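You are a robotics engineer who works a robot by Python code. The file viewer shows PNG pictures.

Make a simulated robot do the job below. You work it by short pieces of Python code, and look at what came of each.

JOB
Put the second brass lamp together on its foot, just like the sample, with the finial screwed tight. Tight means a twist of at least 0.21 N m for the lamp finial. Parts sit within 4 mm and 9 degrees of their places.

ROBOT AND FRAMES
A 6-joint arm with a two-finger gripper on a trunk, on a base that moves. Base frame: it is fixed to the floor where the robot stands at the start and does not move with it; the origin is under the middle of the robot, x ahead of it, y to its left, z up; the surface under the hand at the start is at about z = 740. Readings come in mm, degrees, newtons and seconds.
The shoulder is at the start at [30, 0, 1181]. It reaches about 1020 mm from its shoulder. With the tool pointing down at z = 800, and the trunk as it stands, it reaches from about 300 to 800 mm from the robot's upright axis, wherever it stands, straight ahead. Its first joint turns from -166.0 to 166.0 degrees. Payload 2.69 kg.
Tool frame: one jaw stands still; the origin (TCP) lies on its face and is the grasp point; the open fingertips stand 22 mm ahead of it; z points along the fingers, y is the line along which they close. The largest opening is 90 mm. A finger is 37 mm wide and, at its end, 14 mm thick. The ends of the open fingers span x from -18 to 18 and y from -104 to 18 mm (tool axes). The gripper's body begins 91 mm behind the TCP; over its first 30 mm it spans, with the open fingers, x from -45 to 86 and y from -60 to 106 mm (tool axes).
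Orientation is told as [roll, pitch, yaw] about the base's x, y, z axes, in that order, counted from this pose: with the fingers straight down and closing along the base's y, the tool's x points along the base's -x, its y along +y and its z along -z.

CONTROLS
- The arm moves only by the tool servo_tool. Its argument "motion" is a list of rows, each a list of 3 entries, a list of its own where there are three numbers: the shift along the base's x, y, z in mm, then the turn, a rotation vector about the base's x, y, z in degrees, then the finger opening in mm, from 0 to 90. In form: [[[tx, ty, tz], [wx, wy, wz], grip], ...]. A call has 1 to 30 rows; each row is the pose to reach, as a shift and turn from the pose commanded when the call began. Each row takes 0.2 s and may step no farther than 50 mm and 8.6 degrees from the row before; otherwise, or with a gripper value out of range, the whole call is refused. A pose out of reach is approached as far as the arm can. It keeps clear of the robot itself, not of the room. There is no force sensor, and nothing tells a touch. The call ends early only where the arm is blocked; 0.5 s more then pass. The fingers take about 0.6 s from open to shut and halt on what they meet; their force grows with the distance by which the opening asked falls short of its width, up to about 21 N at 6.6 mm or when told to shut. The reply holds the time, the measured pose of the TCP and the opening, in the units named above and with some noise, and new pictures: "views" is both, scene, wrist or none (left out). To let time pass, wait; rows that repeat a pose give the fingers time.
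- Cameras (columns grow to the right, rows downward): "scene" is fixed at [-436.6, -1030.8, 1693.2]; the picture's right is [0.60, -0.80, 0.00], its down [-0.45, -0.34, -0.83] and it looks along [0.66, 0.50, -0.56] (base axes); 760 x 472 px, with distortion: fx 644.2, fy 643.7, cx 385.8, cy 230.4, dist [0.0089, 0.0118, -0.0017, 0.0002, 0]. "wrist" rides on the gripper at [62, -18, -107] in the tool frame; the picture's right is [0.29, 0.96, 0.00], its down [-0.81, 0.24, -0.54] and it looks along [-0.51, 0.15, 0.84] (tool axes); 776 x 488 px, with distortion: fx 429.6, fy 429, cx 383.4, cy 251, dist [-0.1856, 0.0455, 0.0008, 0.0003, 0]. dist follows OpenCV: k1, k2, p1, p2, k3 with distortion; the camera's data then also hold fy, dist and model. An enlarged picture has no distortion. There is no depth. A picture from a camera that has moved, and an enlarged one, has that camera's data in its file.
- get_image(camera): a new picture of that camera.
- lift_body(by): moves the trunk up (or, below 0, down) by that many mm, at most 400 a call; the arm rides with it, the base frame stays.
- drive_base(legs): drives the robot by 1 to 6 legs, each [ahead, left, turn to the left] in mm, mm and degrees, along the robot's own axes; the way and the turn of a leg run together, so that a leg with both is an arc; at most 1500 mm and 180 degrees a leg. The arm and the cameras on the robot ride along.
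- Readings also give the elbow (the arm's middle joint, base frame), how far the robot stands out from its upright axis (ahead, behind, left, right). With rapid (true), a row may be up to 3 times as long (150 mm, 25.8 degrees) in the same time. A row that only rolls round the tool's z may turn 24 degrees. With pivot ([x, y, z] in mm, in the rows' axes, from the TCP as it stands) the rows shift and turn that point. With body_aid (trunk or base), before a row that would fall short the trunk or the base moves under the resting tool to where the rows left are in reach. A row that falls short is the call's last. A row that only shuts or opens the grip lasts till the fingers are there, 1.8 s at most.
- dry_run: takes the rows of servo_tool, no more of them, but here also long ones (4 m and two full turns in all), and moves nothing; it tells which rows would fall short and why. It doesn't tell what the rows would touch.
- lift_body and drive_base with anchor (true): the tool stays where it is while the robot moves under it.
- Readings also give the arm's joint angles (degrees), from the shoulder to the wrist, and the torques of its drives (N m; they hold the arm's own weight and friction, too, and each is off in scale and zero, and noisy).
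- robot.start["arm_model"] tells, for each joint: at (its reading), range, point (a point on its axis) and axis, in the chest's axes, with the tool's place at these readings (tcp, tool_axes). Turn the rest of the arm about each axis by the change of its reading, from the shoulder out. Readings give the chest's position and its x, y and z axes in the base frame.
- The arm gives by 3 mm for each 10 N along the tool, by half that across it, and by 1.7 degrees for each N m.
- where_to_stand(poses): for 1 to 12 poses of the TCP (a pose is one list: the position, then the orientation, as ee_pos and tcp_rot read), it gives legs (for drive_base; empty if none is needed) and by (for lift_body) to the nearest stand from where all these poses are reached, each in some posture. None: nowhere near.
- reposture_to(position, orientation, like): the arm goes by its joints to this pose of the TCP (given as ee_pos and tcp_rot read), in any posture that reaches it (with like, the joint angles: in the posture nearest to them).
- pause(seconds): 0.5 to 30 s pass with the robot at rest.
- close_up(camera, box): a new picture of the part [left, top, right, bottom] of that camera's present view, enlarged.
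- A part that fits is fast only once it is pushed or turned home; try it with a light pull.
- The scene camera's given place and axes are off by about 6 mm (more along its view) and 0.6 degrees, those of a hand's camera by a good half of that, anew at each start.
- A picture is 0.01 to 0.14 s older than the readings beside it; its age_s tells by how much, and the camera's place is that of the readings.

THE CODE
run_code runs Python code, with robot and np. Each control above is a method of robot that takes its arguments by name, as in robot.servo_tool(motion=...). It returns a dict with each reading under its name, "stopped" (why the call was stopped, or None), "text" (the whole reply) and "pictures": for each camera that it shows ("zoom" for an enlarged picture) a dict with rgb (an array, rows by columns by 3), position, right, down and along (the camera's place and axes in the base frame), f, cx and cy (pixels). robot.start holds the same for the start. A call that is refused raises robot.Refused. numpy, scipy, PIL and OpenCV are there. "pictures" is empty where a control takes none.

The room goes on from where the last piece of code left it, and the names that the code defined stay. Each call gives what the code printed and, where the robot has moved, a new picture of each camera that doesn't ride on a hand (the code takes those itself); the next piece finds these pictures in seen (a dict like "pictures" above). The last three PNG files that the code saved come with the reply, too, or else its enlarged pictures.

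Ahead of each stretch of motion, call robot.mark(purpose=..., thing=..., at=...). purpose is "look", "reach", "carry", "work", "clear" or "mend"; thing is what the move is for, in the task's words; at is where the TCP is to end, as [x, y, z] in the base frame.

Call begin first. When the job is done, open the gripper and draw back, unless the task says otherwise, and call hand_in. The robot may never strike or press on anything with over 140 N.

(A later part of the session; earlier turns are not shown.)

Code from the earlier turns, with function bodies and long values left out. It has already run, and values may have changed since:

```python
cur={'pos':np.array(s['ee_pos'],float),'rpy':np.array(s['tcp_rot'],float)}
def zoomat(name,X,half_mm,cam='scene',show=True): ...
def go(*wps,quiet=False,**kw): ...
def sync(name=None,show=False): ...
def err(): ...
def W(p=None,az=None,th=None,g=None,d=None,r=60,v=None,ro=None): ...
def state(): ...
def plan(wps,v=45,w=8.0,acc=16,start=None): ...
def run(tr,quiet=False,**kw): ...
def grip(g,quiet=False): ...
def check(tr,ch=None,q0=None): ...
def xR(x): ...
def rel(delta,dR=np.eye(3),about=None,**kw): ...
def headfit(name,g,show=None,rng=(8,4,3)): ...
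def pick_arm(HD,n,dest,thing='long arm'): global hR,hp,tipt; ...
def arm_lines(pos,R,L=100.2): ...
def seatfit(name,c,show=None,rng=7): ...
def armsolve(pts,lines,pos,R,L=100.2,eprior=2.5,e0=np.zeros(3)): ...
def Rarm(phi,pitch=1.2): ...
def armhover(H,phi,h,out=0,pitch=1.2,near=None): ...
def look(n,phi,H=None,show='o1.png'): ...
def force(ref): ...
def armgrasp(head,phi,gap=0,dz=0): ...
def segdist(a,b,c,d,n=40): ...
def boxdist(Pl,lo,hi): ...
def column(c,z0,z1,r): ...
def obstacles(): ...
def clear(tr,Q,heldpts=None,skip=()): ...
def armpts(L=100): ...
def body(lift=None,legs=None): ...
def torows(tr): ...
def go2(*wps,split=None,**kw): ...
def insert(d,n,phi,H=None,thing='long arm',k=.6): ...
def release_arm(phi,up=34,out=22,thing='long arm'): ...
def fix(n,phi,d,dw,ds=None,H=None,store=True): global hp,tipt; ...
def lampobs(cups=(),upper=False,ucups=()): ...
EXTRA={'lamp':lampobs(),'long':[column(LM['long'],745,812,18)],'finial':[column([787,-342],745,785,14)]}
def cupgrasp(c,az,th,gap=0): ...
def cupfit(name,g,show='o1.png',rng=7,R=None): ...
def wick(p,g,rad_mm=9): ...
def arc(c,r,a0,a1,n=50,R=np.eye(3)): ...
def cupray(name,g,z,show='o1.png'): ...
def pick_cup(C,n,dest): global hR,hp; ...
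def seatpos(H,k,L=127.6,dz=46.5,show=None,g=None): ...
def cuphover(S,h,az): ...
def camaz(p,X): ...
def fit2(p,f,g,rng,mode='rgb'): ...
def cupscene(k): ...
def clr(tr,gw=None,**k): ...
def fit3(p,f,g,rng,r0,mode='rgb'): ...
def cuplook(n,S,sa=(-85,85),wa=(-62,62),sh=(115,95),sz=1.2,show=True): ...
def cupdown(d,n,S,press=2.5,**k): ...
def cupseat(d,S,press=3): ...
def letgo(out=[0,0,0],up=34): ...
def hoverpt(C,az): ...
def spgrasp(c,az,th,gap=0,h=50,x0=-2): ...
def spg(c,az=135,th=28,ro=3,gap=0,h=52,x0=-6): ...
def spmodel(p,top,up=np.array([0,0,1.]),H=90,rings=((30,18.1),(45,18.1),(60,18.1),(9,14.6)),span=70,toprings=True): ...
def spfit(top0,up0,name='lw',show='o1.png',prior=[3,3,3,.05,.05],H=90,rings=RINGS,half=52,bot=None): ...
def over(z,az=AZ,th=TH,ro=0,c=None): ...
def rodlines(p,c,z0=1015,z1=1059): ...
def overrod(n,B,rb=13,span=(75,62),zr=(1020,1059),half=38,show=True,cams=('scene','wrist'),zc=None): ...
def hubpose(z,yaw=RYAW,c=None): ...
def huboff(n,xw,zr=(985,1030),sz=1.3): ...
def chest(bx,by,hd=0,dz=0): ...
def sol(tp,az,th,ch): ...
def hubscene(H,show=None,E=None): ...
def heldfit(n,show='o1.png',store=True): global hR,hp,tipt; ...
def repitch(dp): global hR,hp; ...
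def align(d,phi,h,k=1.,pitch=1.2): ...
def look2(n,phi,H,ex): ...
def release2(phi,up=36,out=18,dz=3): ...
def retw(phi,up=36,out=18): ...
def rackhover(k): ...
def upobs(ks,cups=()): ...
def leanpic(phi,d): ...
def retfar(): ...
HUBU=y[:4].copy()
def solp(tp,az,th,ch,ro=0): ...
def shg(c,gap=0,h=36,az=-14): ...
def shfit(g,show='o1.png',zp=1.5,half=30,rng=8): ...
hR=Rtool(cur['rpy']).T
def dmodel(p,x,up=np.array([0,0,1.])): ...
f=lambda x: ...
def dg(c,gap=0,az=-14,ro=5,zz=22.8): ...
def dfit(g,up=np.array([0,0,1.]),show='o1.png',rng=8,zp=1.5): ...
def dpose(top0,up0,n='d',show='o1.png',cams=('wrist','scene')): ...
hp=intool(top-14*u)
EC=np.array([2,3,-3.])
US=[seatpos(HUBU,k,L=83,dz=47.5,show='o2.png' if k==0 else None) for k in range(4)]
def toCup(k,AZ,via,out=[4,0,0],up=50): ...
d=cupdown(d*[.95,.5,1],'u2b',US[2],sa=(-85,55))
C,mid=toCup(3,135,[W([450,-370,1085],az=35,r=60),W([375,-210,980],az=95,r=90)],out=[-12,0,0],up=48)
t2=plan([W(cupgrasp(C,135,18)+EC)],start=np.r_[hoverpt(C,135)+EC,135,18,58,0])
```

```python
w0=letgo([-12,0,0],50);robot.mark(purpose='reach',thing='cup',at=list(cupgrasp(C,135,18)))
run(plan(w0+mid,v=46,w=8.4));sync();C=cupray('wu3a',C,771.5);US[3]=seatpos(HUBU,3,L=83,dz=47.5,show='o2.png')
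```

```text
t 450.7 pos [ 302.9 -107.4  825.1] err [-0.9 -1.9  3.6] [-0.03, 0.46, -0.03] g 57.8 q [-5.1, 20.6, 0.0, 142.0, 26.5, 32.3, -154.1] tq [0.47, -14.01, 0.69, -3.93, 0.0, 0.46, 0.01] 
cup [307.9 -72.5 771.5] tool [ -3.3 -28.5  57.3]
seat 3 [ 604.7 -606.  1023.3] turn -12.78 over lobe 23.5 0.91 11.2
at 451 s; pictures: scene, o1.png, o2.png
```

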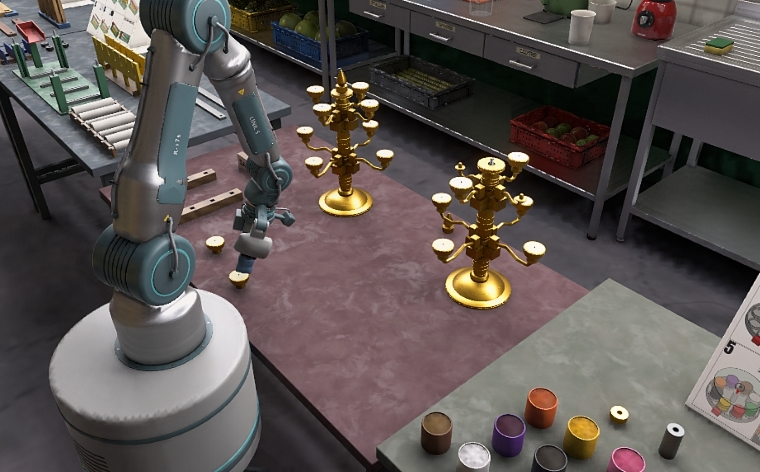

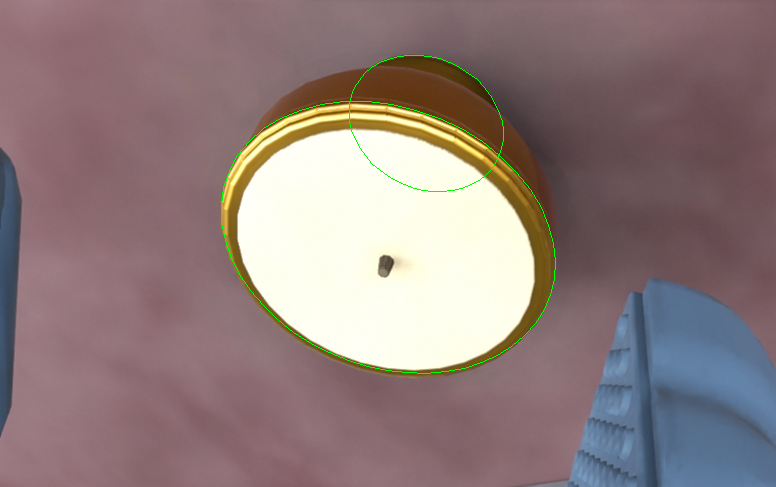

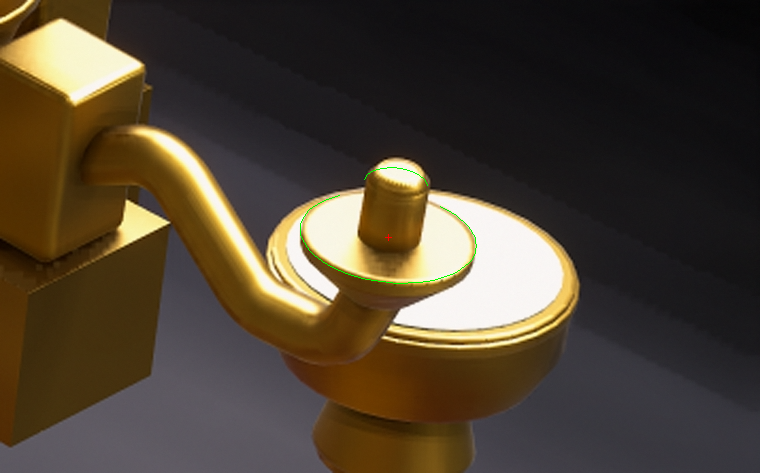

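```python
pick_cup(C,'u3',US[3]+[-18,12,34]);cmd_az0=cur['rpy'][2];rpy0=cur['rpy'].copy();print(hp)
EL=np.array([1.2,2.8,-3.5])
tp,a,t,r=cuphover(US[3],6,54);print(tp,a,t,r);tp=tp+EL
wps=[W(d=[0,0,50],r=30,v=25),W([365,-300,1000],az=100,r=110),W([440,-570,1095],az=66,r=80),W(tp+[-36,-18,22],az=a,th=t,ro=r,r=24,v=34),W(tp,v=11)]
tr=plan(wps,v=44,w=8.4);Q=clr(tr,43,heldpts=np.array([hp+hR@[0,0,-20],hp+hR@[0,0,-8]]));t2=tr.copy();t2[:,5]=43;clear(t2[:-4],Q[:-4],np.array([hp+hR@[0,0,-20],hp+hR@[0,0,-8]]));print(np.c_[tr[::2,:4],Q[::2,3:]].round())
```

```text
t 452.2 pos [292.1 -91.8 771.5] err [-1.8 -1.6  2.5] [-0.01, 0.42, -0.03] g 57.8 q [-8.1, 29.7, 0.0, 143.1, 38.8, 23.3, -164.7] tq [0.23, -16.73, 0.93, -2.42, 0.13, 0.38, 0.02] 
cup [307.3 -72.9 771.5] tool [ -2.5 -24.1   0.7]
t 453.4 pos [293.4 -93.5 770.9] err [-0.5 -3.2  1.9] [-0.16, 0.58, 0.11] g 42.3 q [-8.0, 29.7, 0.0, 143.0, 38.2, 23.5, -164.2] tq [-0.22, -16.54, 0.76, -2.33, -0.11, 0.46, 0.08] 
cup [308.2 -76.1 771.5] tool [ -1.9 -22.7  -0.2]
[ -1.9 -22.7  -0.2]
[ 585.3 -594.1 1069.5] 54.17269738522384 18.295903654109107 0.5223227296542189
rows 23 err 0.0 min [  -8.3    6.7    0.    48.8   15.5   24.2 -162.7] max [ 47.8  46.2   0.  142.9  37.2  88.7 -97. ] step [6.2 5.  0.  8.3 4.9 5.2 5.4]
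clearances under 40 mm: {('up', 'fingers'): (2, 22), ('up', 'held'): (0, 22), ('disc', 'fingers'): (20, 22), ('short', 'fingers'): (28, 22), ('rod', 'fingers'): (40, 22), ('hubU', 'fingers'): (39, 22)}
clearances under 40 mm: {('up', 'fingers'): (27, 14), ('up', 'held'): (39, 18)}
[[ 294.  -90.  780.  135.  143.   37.   24. -163.]
 [ 299. -107.  833.  132.  143.   27.   32. -152.]
 [ 321. -169.  887.  122.  139.   21.   43. -146.]
 [ 342. -233.  941.  111.  133.   17.   53. -141.]
 [ 364. -301.  989.  101.  124.   16.   62. -138.]
 [ 386. -375. 1026.   91.  113.   16.   68. -133.]
 [ 408. -454. 1054.   81.  101.   16.   74. -129.]
 [ 432. -531. 1080.   71.   86.   16.   80. -122.]
 [ 482. -584. 1092.   62.   69.   17.   85. -112.]
 [ 543. -605. 1087.   55.   54.   18.   88. -101.]
 [ 571. -599. 1075.   54.   50.   18.   88.  -98.]
 [ 586. -591. 1066.   54.   49.   18.   88.  -97.]]
at 453 s; pictures: scene, 1174_zoom.png, 1177_zoom.png
```

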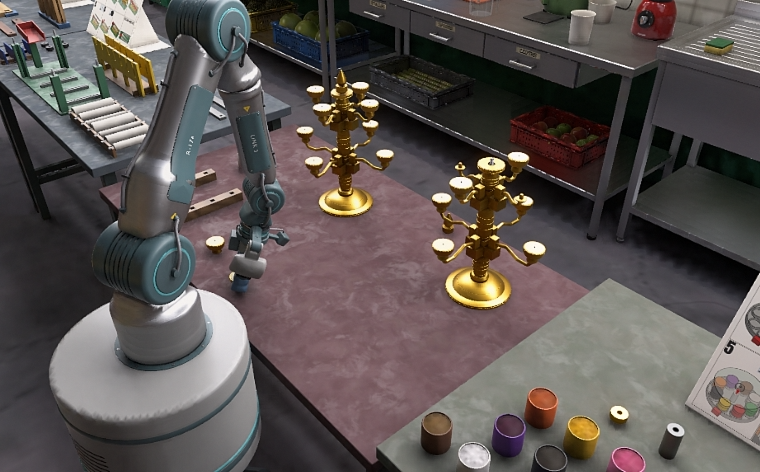

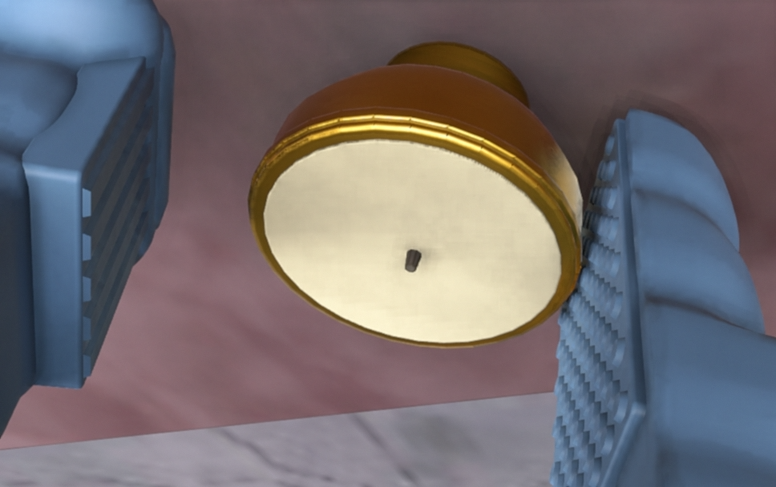

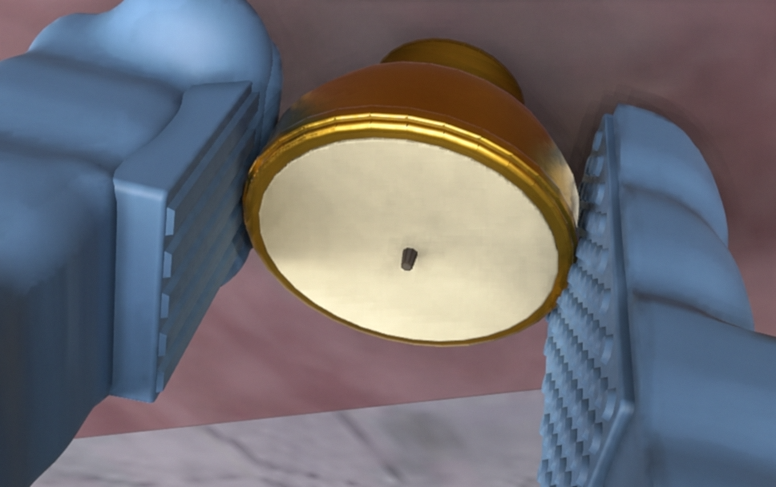

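```python
wps[-1]['p']=tp+[0,0,1.5];tr=plan(wps,v=44,w=8.4);run(tr);sync();d=cuplook('u3',US[3],sa=(-55,85))
```

```text
t 459.0 pos [ 585.2 -595.2 1070.8] err [-1.3 -3.9  3.3] [0.55, 0.13, 0.15] g 42.3 q [42.3, 45.2, 0.0, 49.4, 18.5, 88.4, -97.5] tq [-0.55, -30.58, 0.98, -8.76, 0.72, -0.05, 0.04] 
scene seat [ 0.  -0.2 -0. ] 10.81 0.92 stem [-1.4  1.1 -0.8] 0.47 lateral -1.03
wrist seat [ 2.  -1.  -0.2] 10.59 0.34 stem [ 0.3 -0.   0.2] 0.49 lateral -1.55
stem-seat [-1.3  0.7 16.2] expected [-0.1 -0.8 17.1] res [-0.2 -0.1  0.3  0.3  0.3 -0.4  0.5]
at 459 s; pictures: scene, o1.png
```

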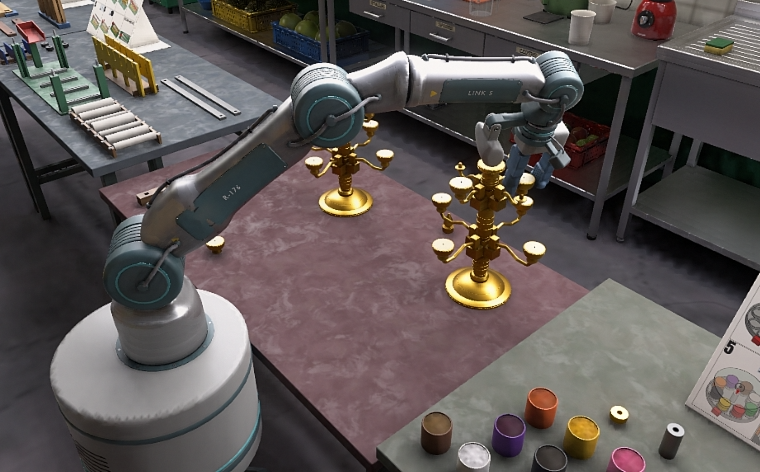

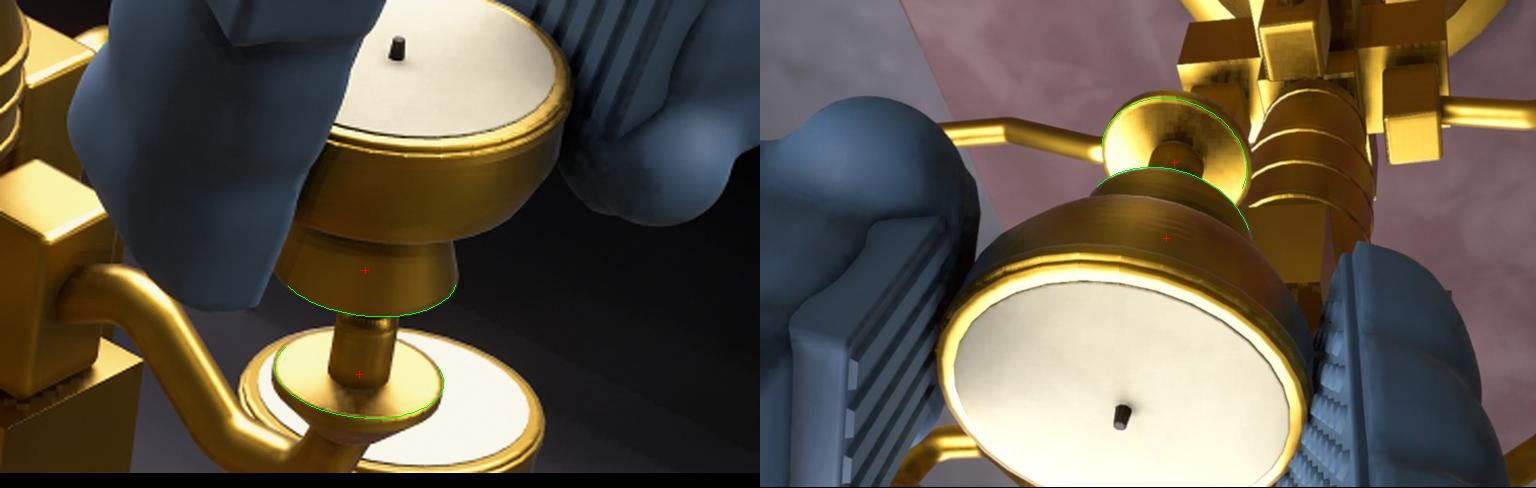

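```python
d=cupdown(d*[.8,1.1,1],'u3b',US[3],sa=(-55,85))
if np.hypot(*d[:2])<1.3: cupseat(d*[.6,.6,1],US[3],press=2.5)
```

```text
t 459.7 pos [ 585.5 -594.3 1065.7] err [-2.1 -2.3  2.8] [0.56, 0.16, 0.13] g 42.3 q [42.2, 45.4, 0.0, 49.9, 18.5, 87.7, -97.7] tq [-0.12, -30.81, 0.87, -8.41, 0.65, -0.12, 0.03] 
scene seat [0.2 0.1 0.3] 10.9 0.82 stem [-1.2  0.3 -1.3] 0.51 lateral -0.73
wrist seat [1.4 0.5 1. ] 10.72 0.48 stem [0.3 0.  0.1] 0.25 lateral -0.58
stem-seat [-0.5  0.5 10.1] expected [ 0.2  0.1 12. ] res [ 0.3 -0.2 -0.3 -0.2 -0.6 -0.2  0.1]
t 460.4 pos [ 585.7 -596.  1063.2] err [-2.1 -3.8  6.6] [0.16, -0.2, 0.09] g 42.3 q [42.2, 45.3, 0.0, 50.5, 18.5, 86.9, -97.9] tq [-1.02, -24.32, 0.75, -6.64, 0.28, 0.11, 0.03] 
force 9.510664333268625
Traceback (most recent call last):
  File "code251", line 3, in <module>
    if np.hypot(*d[:2])<1.3: cupseat(d*[.6,.6,1],US[3],press=2.5)
                             ~~~~~~~^^^^^^^^^^^^^^^^^^^^^^^^^^^^^
  File "code134", line 8, in cupseat
    go(W(d=[-.8*d[0],-.8*d[1],-max(d[2]-10.6,.3)],r=1),W(d=[0,0,-6]),v=4);f=force(ref);print('force',f);assert f<5
                                                                                                               ^^^
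AssertionError
at 460 s; pictures: scene, o1.png
```

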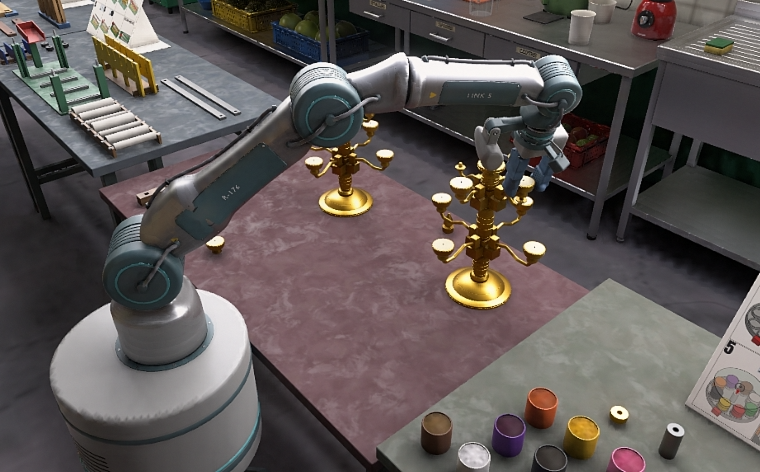

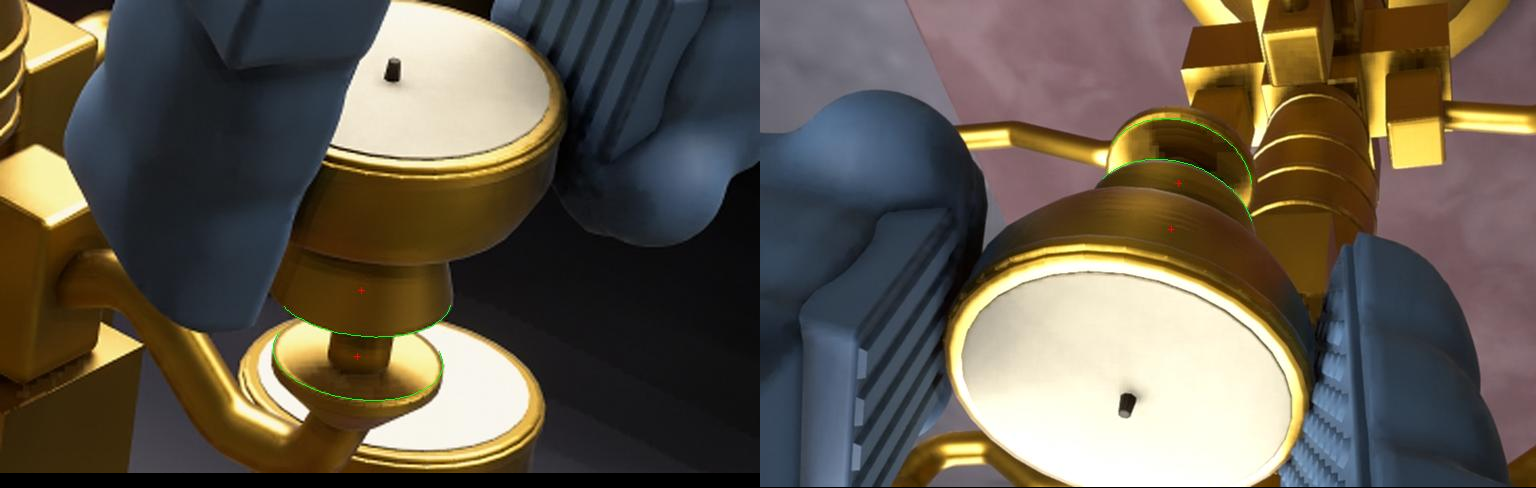

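```python
sync();d=cuplook('u3c',US[3]-[0,0,1.5],sa=(-55,85),sh=(110,70),sz=3)
zoomat('s1',US[3]+[0,0,20],60);sync('w1',True)
```

```text
scene seat [ 0.5 -0.5  0.2] 10.96 0.92 stem [-1.4  1.8 -0.2] 0.34 lateral -0.95
wrist seat [ 1.9 -1.3 -0.7] 10.77 0.48 stem [ 0.2 -0.   0. ] 0.29 lateral -0.63
stem-seat [-0.1  0.9  9.8] expected [ 0.5 -1.8 11.2] res [ 0.2  0.1 -0.1 -0.1 -0.  -0.2  0.9]
at 460 s; pictures: o1.png, s1.png, w1.png
```

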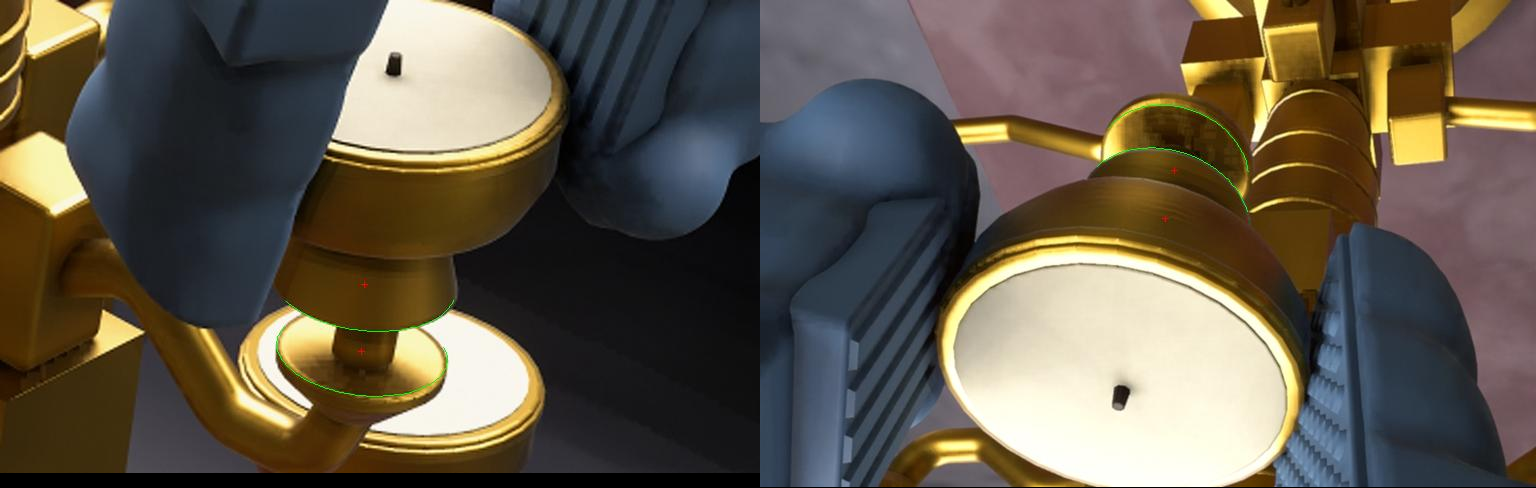

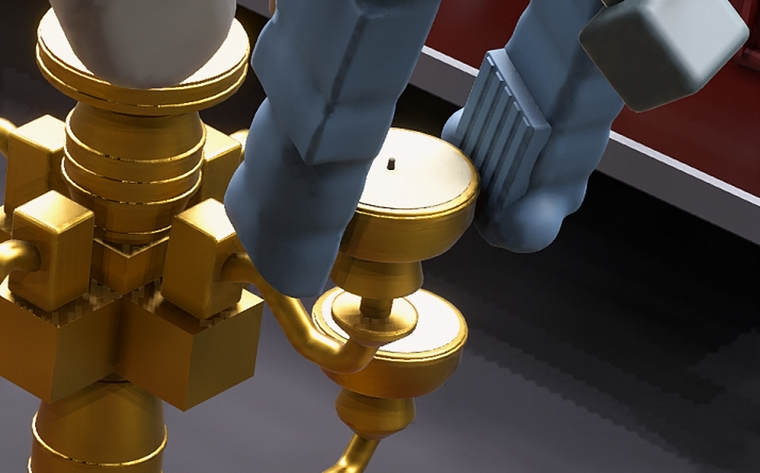

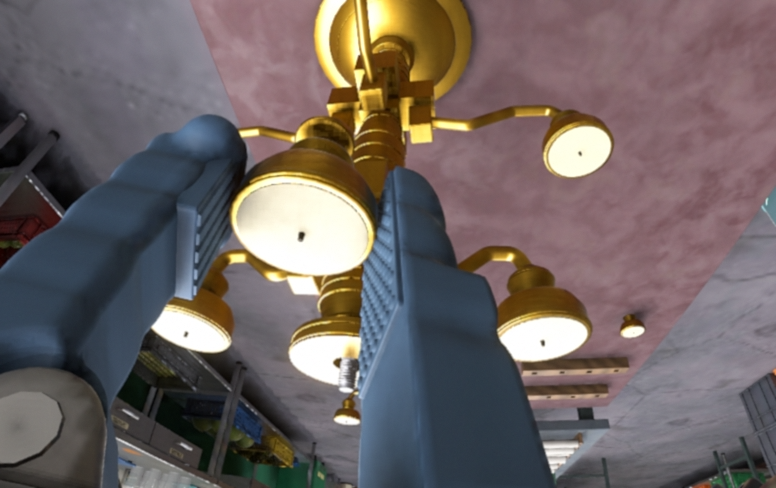

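```python
robot.mark(purpose='mend',thing='cup',at=(cur['pos']+[0,-1.3,3]).tolist())
go(W(d=[0,0,7.2],r=1),W(d=[0,-1.3,0]),v=5);print(force(-30.8));sync();d=cuplook('u3d',US[3],sa=(-55,85),sh=(110,70))
```

```text
t 461.3 pos [ 587.1 -595.8 1067.4] err [-0.7 -2.2  3.6] [0.56, 0.11, 0.16] g 42.3 q [42.2, 45.8, 0.0, 48.9, 18.5, 88.3, -97.5] tq [0.39, -30.46, 0.93, -9.21, 0.79, 0.06, -0.02] 
0.4980698169666876
scene seat [ 0.5 -0.   0.7] 10.91 0.76 stem [-1.6  0.8 -1.2] 0.57 lateral 0.36
wrist seat [ 2.4 -0.   0.8] 10.88 0.47 stem [ 0.2 -0.1 -0. ] 0.31 lateral 0.55
stem-seat [ 0.3 -0.4 11.7] expected [ 1.8 -1.3 13.7] res [ 0.3 -0.2 -0.2 -0.3 -0.7 -0.5  0.3]
at 461 s; pictures: scene, o1.png
```

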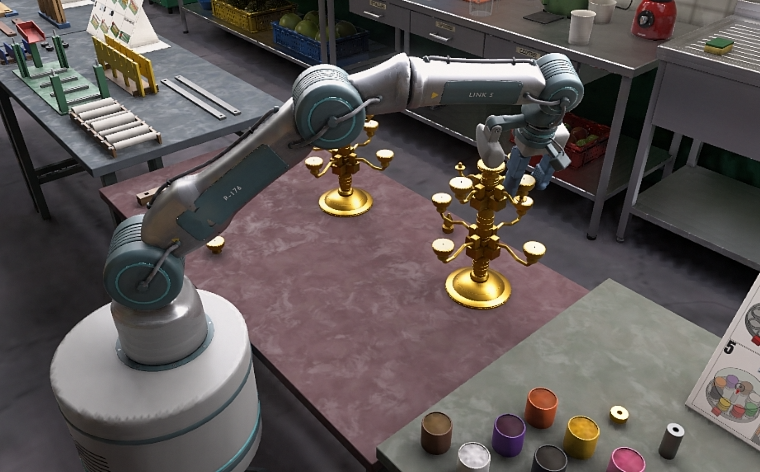

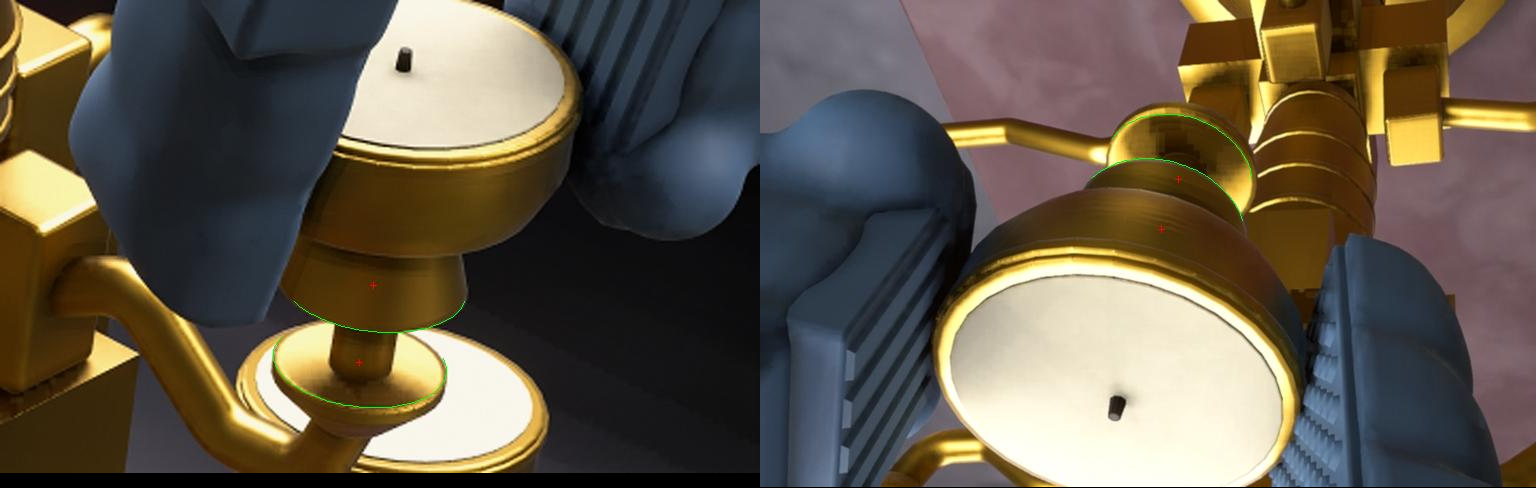

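```python
robot.mark(purpose='carry',thing='cup',at=(cur['pos']+[0,0,-13]).tolist())
cupseat(np.array([-.1,.3,11.7]),US[3],press=2.)
```

```text
t 462.2 pos [ 589.  -596.4 1059.5] err [ 1.1 -2.5  2.8] [0.46, 0.15, 0.15] g 42.3 q [42.2, 45.9, 0.0, 49.8, 18.5, 87.4, -97.8] tq [0.0, -31.2, 0.78, -8.42, 0.71, -0.11, 0.06] 
force -1.0812348750910397
t 462.9 pos [ 586.7 -595.  1055.5] err [-1.1 -1.2  5.4] [0.34, -0.13, 0.13] g 42.3 q [42.2, 45.7, 0.0, 50.9, 18.6, 86.3, -98.0] tq [-0.74, -26.81, 0.98, -7.57, 0.46, 0.12, 0.09] 
force 5.342989486390579
at 463 s; pictures: scene, s1.png, w1z.png
```

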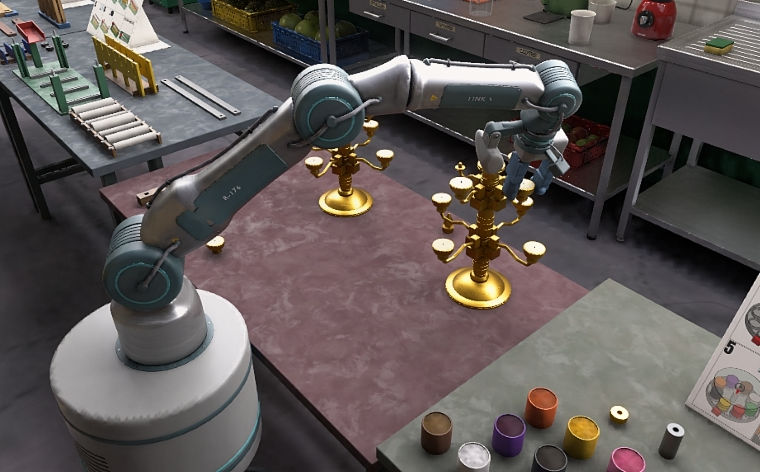

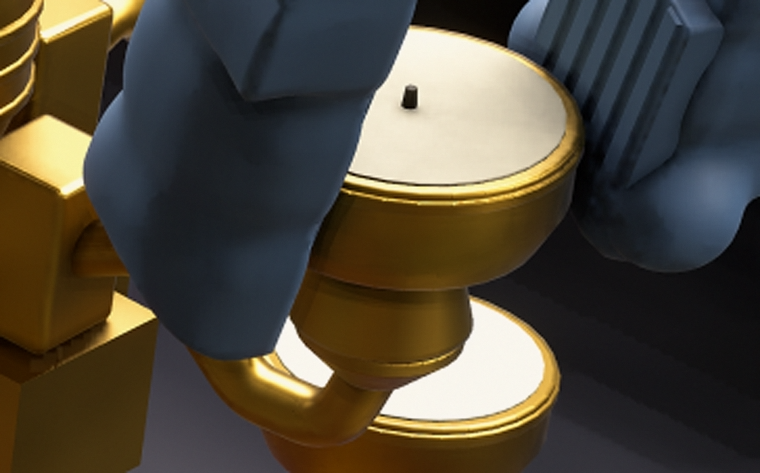

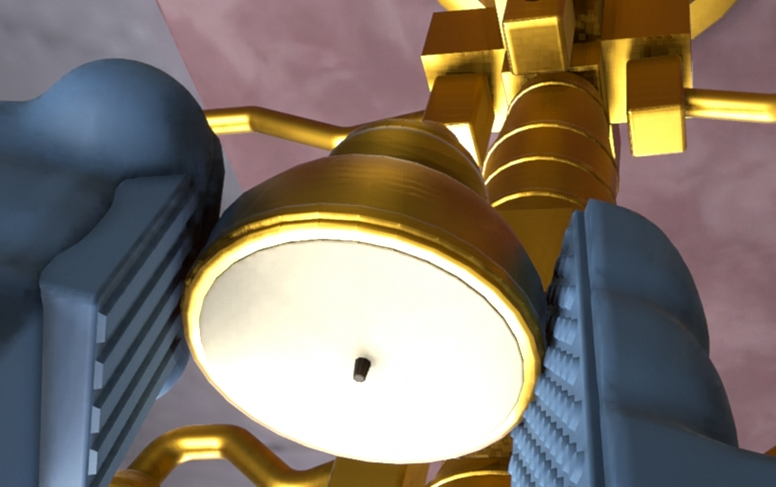

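```python
EXTRA['up']=upobs((0,1,2,3),(0,2,3))
C,mid=toCup(0,118,[W([460,-560,1115],az=62,r=70),W([380,-230,1010],az=92,r=120)],out=[-10,-8,0],up=50)
t2=plan([W(cupgrasp(C,118,18)+EC)],start=np.r_[hoverpt(C,118)+EC,118,18,58,0]);check(t2,q0=[-30,25,0,130,40,28,-130]);print()
```

```text
rows 23 err 0.0 min [ -25.3    3.4    0.    46.4   17.    29.4 -127.7] max [ 45.7  45.5   0.  132.9  38.7  91.  -96.8] step [ 6.6  7.   0.  11.6  3.1  4.   5.6]
clearances under 40 mm: {('up', 'fingers'): (15, 3)}
[[ 585. -592. 1055.   54.   52.   18.   85.  -98.]
 [ 577. -598. 1094.   54.   46.   18.   91.  -97.]
 [ 506. -575. 1110.   59.   65.   18.   87. -106.]
 [ 449. -510. 1099.   66.   86.   17.   80. -115.]
 [ 428. -426. 1072.   74.  101.   17.   74. -119.]
 [ 407. -342. 1046.   82.  113.   18.   68. -121.]
 [ 389. -258. 1016.   90.  123.   19.   61. -121.]
 [ 376. -176.  981.   97.  130.   21.   54. -120.]
 [ 367.  -94.  942.  105.  133.   25.   46. -119.]
 [ 359.  -14.  901.  112.  132.   29.   39. -119.]
 [ 353.   44.  854.  118.  130.   34.   33. -122.]
 [ 353.   44.  822.  118.  130.   39.   29. -128.]]
rows 4 err 0.0 min [ -27.7   28.1    0.   129.2   40.    23.9 -136.8] max [ -25.7   34.7    0.   130.1   49.1   28.5 -128.9] step [0.8 2.7 0.  0.4 3.9 2.  3.4]
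at 463 s; pictures: none, as the robot has not moved
```

```python
mid[0]['p']=[440,-565,1122]
w0=letgo([-10,-8,0],50);robot.mark(purpose='reach',thing='cup',at=list(cupgrasp(C,118,18)))
run(plan(w0+mid,v=46,w=8.4));sync();C=cupray('wu0a',C,771.3);US[1]=seatpos(HUBU,1,L=83,dz=47.5,show='o2.png')
```

```text
t 469.6 pos [354.2  41.2 825. ] err [ 1.  -3.2  3.5] [0.28, 0.57, 0.24] g 57.0 q [-24.4, 25.9, 0.0, 130.7, 38.5, 30.6, -128.4] tq [-0.02, -17.54, 0.74, -4.43, 0.28, 0.3, 0.02] 
cup [368.1  74.1 771.3] tool [ -4.3 -28.2  57.9]
seat 1 [ 642.1 -443.8 1024.4] turn -13.13 over lobe 24.6 0.79 11.2
at 470 s; pictures: scene, o1.png, o2.png
```

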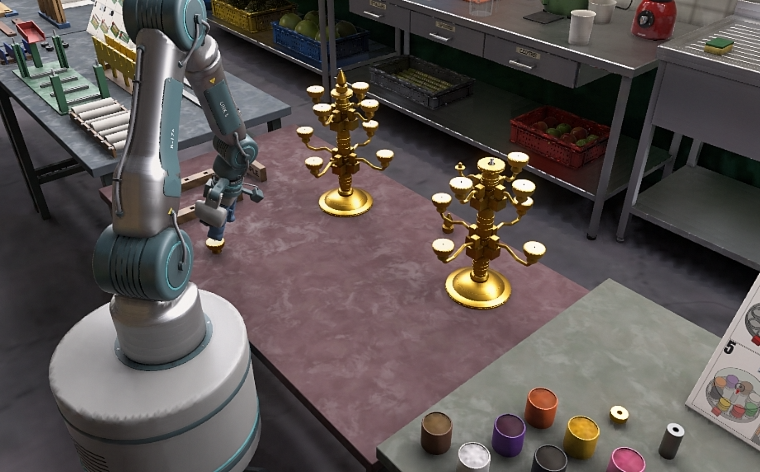

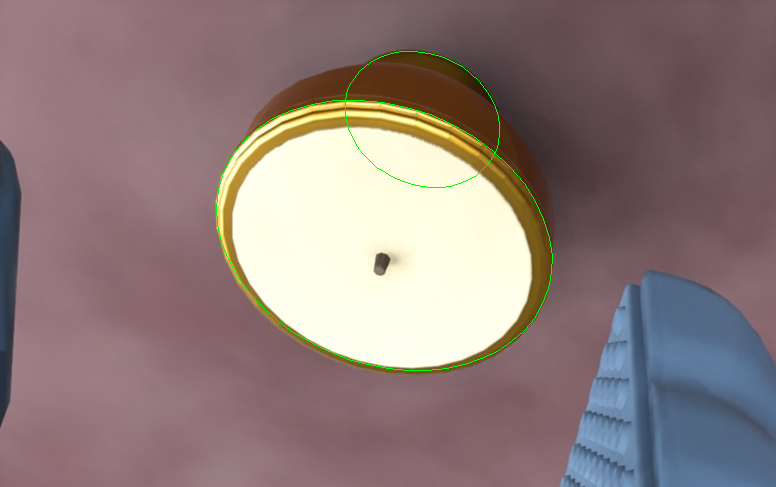

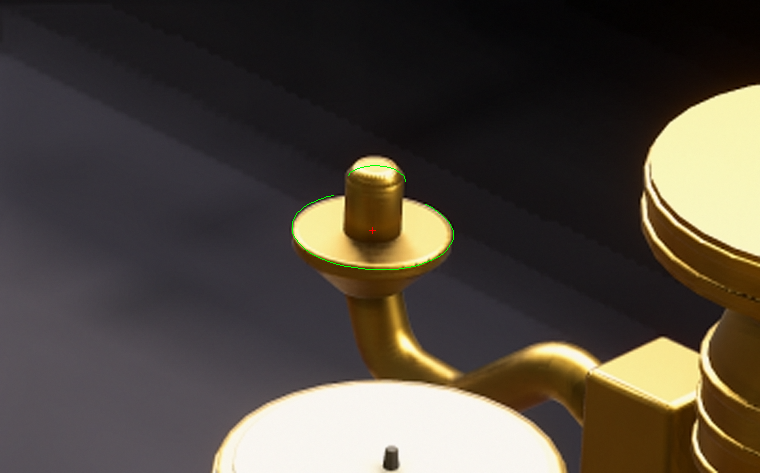

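```python
pick_cup(C,'u0',US[1]+[-20,10,34]);cmd_az0=cur['rpy'][2];rpy0=cur['rpy'].copy();print(hp)
EL=np.array([2.2,2.6,-2.8])
tp,a,t,r=cuphover(US[1],6,60);print(tp,a,t,r);tp=tp+EL
wps=[W(d=[0,0,50],r=30,v=25),W([430,-160,1000],az=90,r=120),W(tp+[-34,44,26],az=a+2,th=t,ro=r,r=30,v=38),W(tp,az=a,v=11)]
tr=plan(wps,v=44,w=8.4);HC=np.array([hp+hR@[0,0,-20],hp+hR@[0,0,-8]]);Q=clr(tr,43,heldpts=HC);t2=tr.copy();t2[:,5]=43;clear(t2[:-4],Q[:-4],HC);print(np.c_[tr[::2,:4],Q[::2,3:]].round())
```

```text
t 470.9 pos [346.7  60.  773.3] err [-0.4 -2.9  4.4] [0.23, 0.59, 0.25] g 57.0 q [-27.3, 33.5, 0.0, 130.3, 49.3, 24.8, -137.5] tq [0.68, -20.25, 1.31, -3.25, 0.28, 0.3, 0.02] 
cup [367.9  73.9 771.3] tool [ -1.5 -25.3   2.4]
t 471.9 pos [347.   60.1 774.1] err [-0.1 -2.8  5.1] [0.07, 0.76, 0.33] g 42.7 q [-27.4, 33.5, 0.0, 130.2, 48.7, 24.9, -136.8] tq [-0.24, -19.07, 1.03, -3.8, 0.23, 0.23, 0.06] 
cup [365.8  73.6 771.3] tool [ -2.1 -23.    3.3]
[ -2.1 -23.    3.3]
[ 620.6 -435.  1074. ] 60.21251898141759 18.42343470370396 0.6380003888031066
rows 22 err 0.0 min [ -27.6    9.     0.    67.    18.8   24.8 -135.2] max [ 28.9  35.6   0.  131.4  47.6  78.4 -93. ] step [5.1 4.5 0.  6.8 4.9 4.2 5.4]
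clearances under 40 mm: {('up', 'fingers'): (8, 21), ('up', 'held'): (2, 21), ('disc', 'fingers'): (27, 21), ('short', 'fingers'): (40, 21)}
clearances under 40 mm: {('up', 'fingers'): (21, 17), ('up', 'held'): (37, 17)}
[[ 347.   63.  780.  118.  130.   48.   25. -135.]
 [ 354.   45.  833.  116.  131.   38.   30. -125.]
 [ 378.  -19.  886.  108.  131.   31.   37. -119.]
 [ 402.  -84.  938.  100.  128.   26.   45. -114.]
 [ 431. -149.  984.   92.  122.   23.   53. -111.]
 [ 467. -211. 1020.   84.  114.   21.   60. -108.]
 [ 506. -270. 1047.   77.  104.   20.   65. -104.]
 [ 547. -328. 1071.   70.   92.   19.   71.  -99.]
 [ 586. -384. 1092.   63.   78.   19.   76.  -94.]
 [ 606. -410. 1084.   61.   72.   19.   78.  -93.]
 [ 618. -426. 1075.   61.   69.   19.   78.  -93.]]
at 472 s; pictures: scene, 1222_zoom.png, 1225_zoom.png
```

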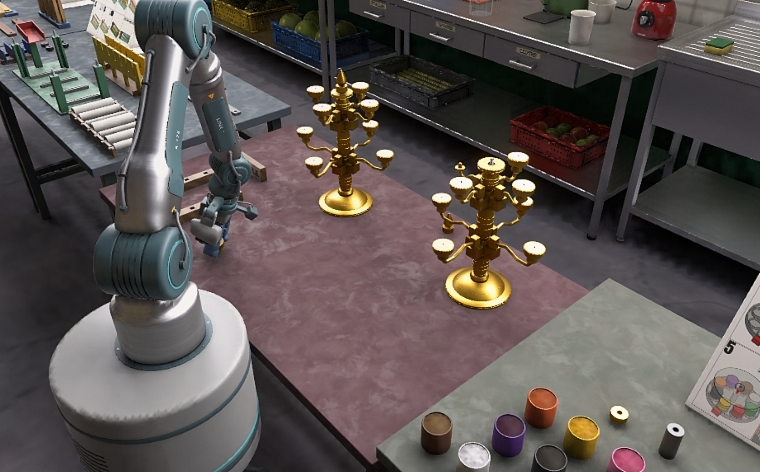

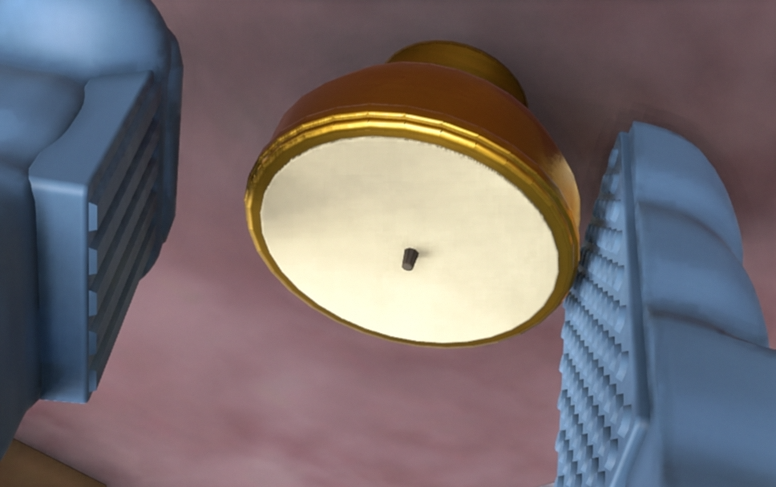

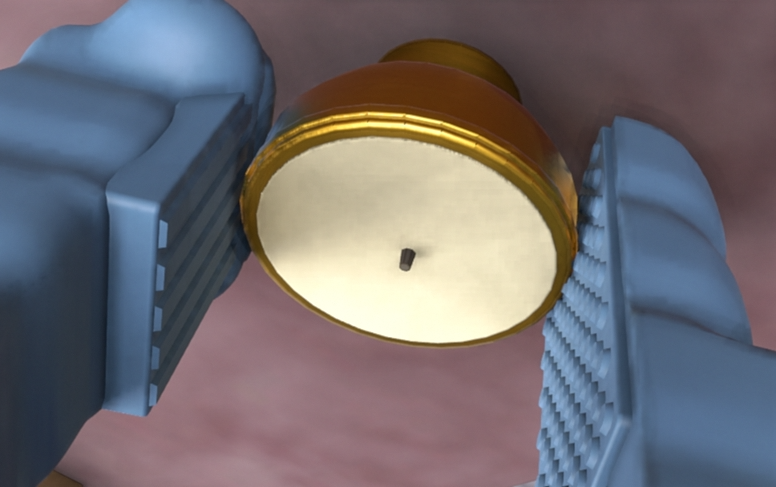

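```python
run(tr);sync();d=cuplook('u1',US[1],sa=(-55,85))
```

```text
t 477.4 pos [ 620.4 -435.8 1076.5] err [-2.4 -3.4  5.3] [0.47, 0.14, 0.21] g 42.7 q [29.4, 34.5, 0.0, 67.8, 19.2, 78.9, -93.6] tq [-0.26, -27.02, 1.05, -8.78, 0.64, -0.04, 0.12] 
scene seat [-0.   0.1  0.2] 10.9 0.76 stem [-0.8 -0.4 -1.3] 0.47 lateral 0.37
wrist seat [2.8 0.1 1.2] 10.47 0.61 stem [ 0.2 -0.3 -0.4] 0.48 lateral -2.0
stem-seat [-3.3 -2.  18.2] expected [-0.2 -0.4 18.4] res [-0.6  0.3  0.6  0.2  0.8 -1.  -0.5]
at 477 s; pictures: scene, o1.png
```

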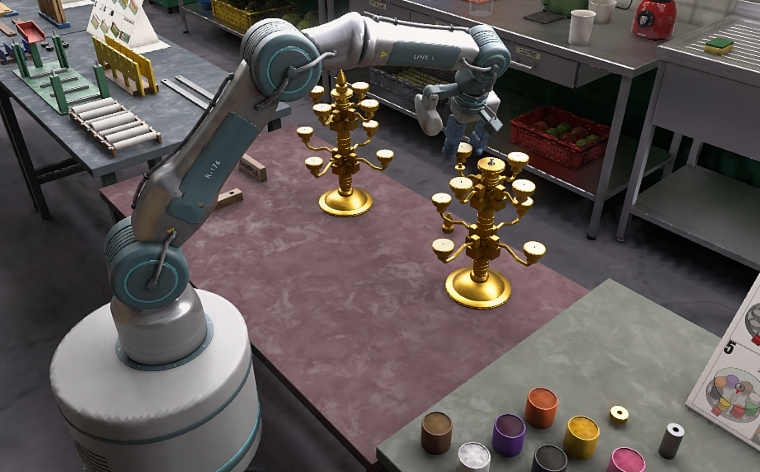

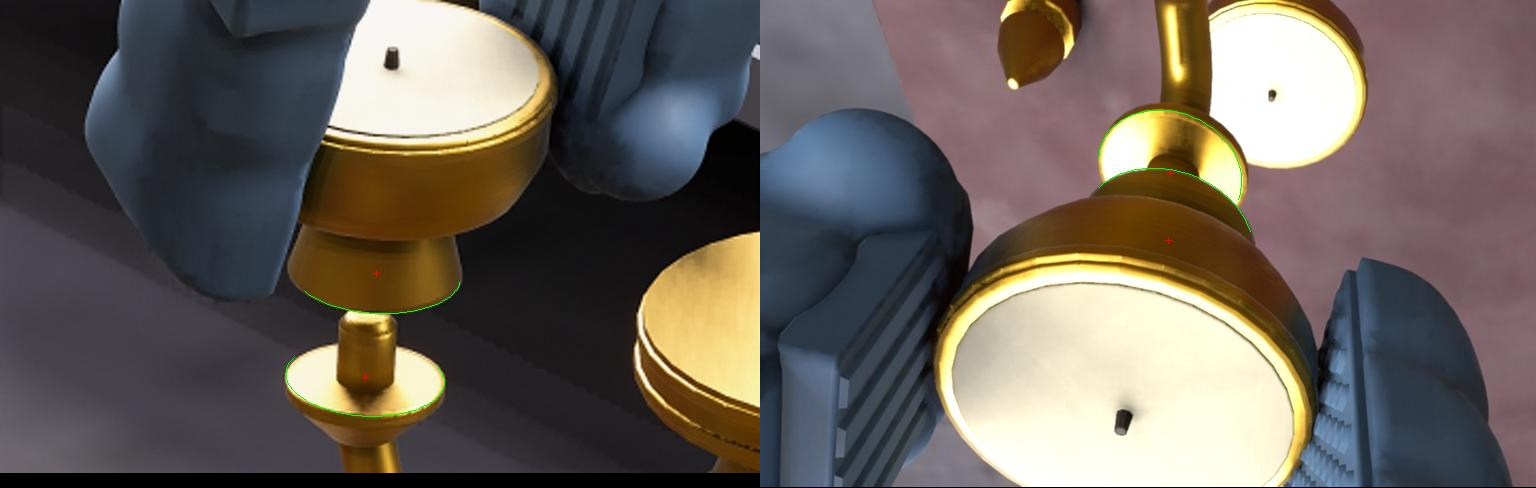

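```python
import inspect
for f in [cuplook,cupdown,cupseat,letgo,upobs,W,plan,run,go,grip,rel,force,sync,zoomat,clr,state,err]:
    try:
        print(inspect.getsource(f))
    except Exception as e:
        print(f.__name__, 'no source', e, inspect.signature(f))
print(d, US, state())
```

```text
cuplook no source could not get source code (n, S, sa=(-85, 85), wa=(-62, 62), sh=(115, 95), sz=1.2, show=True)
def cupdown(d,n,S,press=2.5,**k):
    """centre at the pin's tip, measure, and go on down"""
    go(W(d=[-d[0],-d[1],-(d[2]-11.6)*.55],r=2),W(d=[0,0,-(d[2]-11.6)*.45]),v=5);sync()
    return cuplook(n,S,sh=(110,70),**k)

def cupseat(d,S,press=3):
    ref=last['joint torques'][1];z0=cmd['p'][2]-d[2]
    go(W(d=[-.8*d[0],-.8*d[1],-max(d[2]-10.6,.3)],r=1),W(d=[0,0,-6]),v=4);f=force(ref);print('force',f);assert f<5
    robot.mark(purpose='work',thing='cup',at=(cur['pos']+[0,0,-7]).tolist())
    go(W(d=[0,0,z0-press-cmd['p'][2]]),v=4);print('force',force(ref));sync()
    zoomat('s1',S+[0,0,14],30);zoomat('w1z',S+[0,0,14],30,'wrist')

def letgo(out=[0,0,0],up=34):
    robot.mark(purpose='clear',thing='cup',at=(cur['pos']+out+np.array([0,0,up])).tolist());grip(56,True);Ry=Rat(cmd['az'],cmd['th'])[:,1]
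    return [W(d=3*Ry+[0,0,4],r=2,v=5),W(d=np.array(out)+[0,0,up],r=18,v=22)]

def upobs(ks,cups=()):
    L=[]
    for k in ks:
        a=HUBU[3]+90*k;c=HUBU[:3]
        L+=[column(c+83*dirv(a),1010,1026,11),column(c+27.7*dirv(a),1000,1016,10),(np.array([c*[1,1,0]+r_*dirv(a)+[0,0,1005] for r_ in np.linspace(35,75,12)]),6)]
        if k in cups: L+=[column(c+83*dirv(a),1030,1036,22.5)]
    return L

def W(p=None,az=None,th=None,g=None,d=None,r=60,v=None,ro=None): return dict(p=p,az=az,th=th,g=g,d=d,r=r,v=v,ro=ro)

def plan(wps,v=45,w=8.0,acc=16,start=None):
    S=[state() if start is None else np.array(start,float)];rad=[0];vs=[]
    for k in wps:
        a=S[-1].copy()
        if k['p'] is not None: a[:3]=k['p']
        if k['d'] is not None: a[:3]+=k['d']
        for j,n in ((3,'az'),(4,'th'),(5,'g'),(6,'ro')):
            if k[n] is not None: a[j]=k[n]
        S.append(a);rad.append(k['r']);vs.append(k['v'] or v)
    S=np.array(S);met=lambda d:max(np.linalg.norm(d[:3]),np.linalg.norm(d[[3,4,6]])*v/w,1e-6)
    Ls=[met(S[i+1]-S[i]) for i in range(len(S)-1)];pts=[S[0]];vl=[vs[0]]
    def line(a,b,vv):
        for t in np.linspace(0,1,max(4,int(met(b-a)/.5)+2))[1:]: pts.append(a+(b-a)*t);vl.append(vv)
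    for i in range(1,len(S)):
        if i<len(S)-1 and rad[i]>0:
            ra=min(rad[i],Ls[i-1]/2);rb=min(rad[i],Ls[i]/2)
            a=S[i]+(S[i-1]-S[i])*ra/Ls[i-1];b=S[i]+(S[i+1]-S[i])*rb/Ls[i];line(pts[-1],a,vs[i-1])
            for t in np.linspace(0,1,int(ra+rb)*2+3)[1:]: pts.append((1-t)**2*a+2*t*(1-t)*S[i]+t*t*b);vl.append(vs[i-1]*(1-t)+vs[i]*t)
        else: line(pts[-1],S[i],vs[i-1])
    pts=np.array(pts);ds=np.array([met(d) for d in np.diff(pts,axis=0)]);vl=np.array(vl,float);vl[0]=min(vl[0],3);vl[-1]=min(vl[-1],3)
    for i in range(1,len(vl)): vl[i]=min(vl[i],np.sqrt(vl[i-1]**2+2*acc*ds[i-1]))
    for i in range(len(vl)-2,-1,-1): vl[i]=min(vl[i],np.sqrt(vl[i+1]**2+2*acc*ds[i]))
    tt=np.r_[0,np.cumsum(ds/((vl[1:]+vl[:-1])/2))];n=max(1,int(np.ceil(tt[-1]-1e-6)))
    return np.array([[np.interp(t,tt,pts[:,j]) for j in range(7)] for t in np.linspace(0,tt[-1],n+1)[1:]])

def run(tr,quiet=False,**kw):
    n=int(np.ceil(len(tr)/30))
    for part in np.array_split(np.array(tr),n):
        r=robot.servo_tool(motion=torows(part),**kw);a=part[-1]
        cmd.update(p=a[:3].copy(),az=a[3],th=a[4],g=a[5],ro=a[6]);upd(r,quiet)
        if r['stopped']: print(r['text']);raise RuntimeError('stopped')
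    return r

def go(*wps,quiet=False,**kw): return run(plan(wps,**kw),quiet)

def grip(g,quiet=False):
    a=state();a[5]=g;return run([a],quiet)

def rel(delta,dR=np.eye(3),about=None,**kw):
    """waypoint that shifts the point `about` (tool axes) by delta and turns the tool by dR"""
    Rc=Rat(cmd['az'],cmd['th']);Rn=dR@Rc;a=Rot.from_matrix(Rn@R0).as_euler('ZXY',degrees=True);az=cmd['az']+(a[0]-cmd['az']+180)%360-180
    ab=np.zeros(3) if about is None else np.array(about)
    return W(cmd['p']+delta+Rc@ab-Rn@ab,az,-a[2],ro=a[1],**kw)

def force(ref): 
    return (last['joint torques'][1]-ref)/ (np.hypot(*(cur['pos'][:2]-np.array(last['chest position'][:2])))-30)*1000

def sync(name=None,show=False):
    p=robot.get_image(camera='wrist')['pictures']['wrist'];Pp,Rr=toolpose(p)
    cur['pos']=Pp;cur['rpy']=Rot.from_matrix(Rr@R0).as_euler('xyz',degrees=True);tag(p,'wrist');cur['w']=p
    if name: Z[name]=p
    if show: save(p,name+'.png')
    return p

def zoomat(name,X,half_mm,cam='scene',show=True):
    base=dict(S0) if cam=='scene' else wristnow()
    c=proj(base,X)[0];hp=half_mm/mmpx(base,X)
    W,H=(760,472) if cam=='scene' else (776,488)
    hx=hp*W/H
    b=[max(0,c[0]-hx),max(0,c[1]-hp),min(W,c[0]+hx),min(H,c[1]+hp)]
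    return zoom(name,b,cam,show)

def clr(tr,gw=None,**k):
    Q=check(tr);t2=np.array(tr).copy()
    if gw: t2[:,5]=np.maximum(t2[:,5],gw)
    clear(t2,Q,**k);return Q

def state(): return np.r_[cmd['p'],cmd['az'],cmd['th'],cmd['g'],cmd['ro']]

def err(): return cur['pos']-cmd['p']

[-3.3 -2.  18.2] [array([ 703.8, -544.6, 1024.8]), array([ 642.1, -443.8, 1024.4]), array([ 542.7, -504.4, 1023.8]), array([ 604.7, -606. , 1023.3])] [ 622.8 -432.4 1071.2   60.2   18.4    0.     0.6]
at 477 s; pictures: none, as the robot has not moved
```

```python
robot.mark(purpose='carry',thing='cup',at=(cur['pos']+[3,2,-16]).tolist())
d=cupdown(d*np.array([.85,.8,1]),'u1b',US[1],sa=(-55,85));print(d)
```

```text
t 478.1 pos [ 625.3 -434.3 1068.6] err [-0.3 -3.5  4. ] [0.37, -0.01, 0.25] g 42.7 q [29.0, 35.0, 0.0, 68.1, 19.3, 78.1, -93.5] tq [0.4, -27.7, 0.76, -8.81, 0.76, -0.23, 0.08] 
scene seat [-0.   0.1  0.1] 10.91 0.52 stem [-1.7  1.  -1.1] 0.48 lateral -0.26
wrist seat [ 4.2 -0.9  0.5] 10.32 0.56 stem [ 0.1 -0.3 -0.3] 0.27 lateral -0.24
stem-seat [ 0.4  0.7 10.7] expected [ 4.7  1.  10.6] res [-0.6  0.4  0.7  0.2  1.  -1.4 -0.1]
[ 0.4  0.7 10.7]
at 478 s; pictures: scene, o1.png
```

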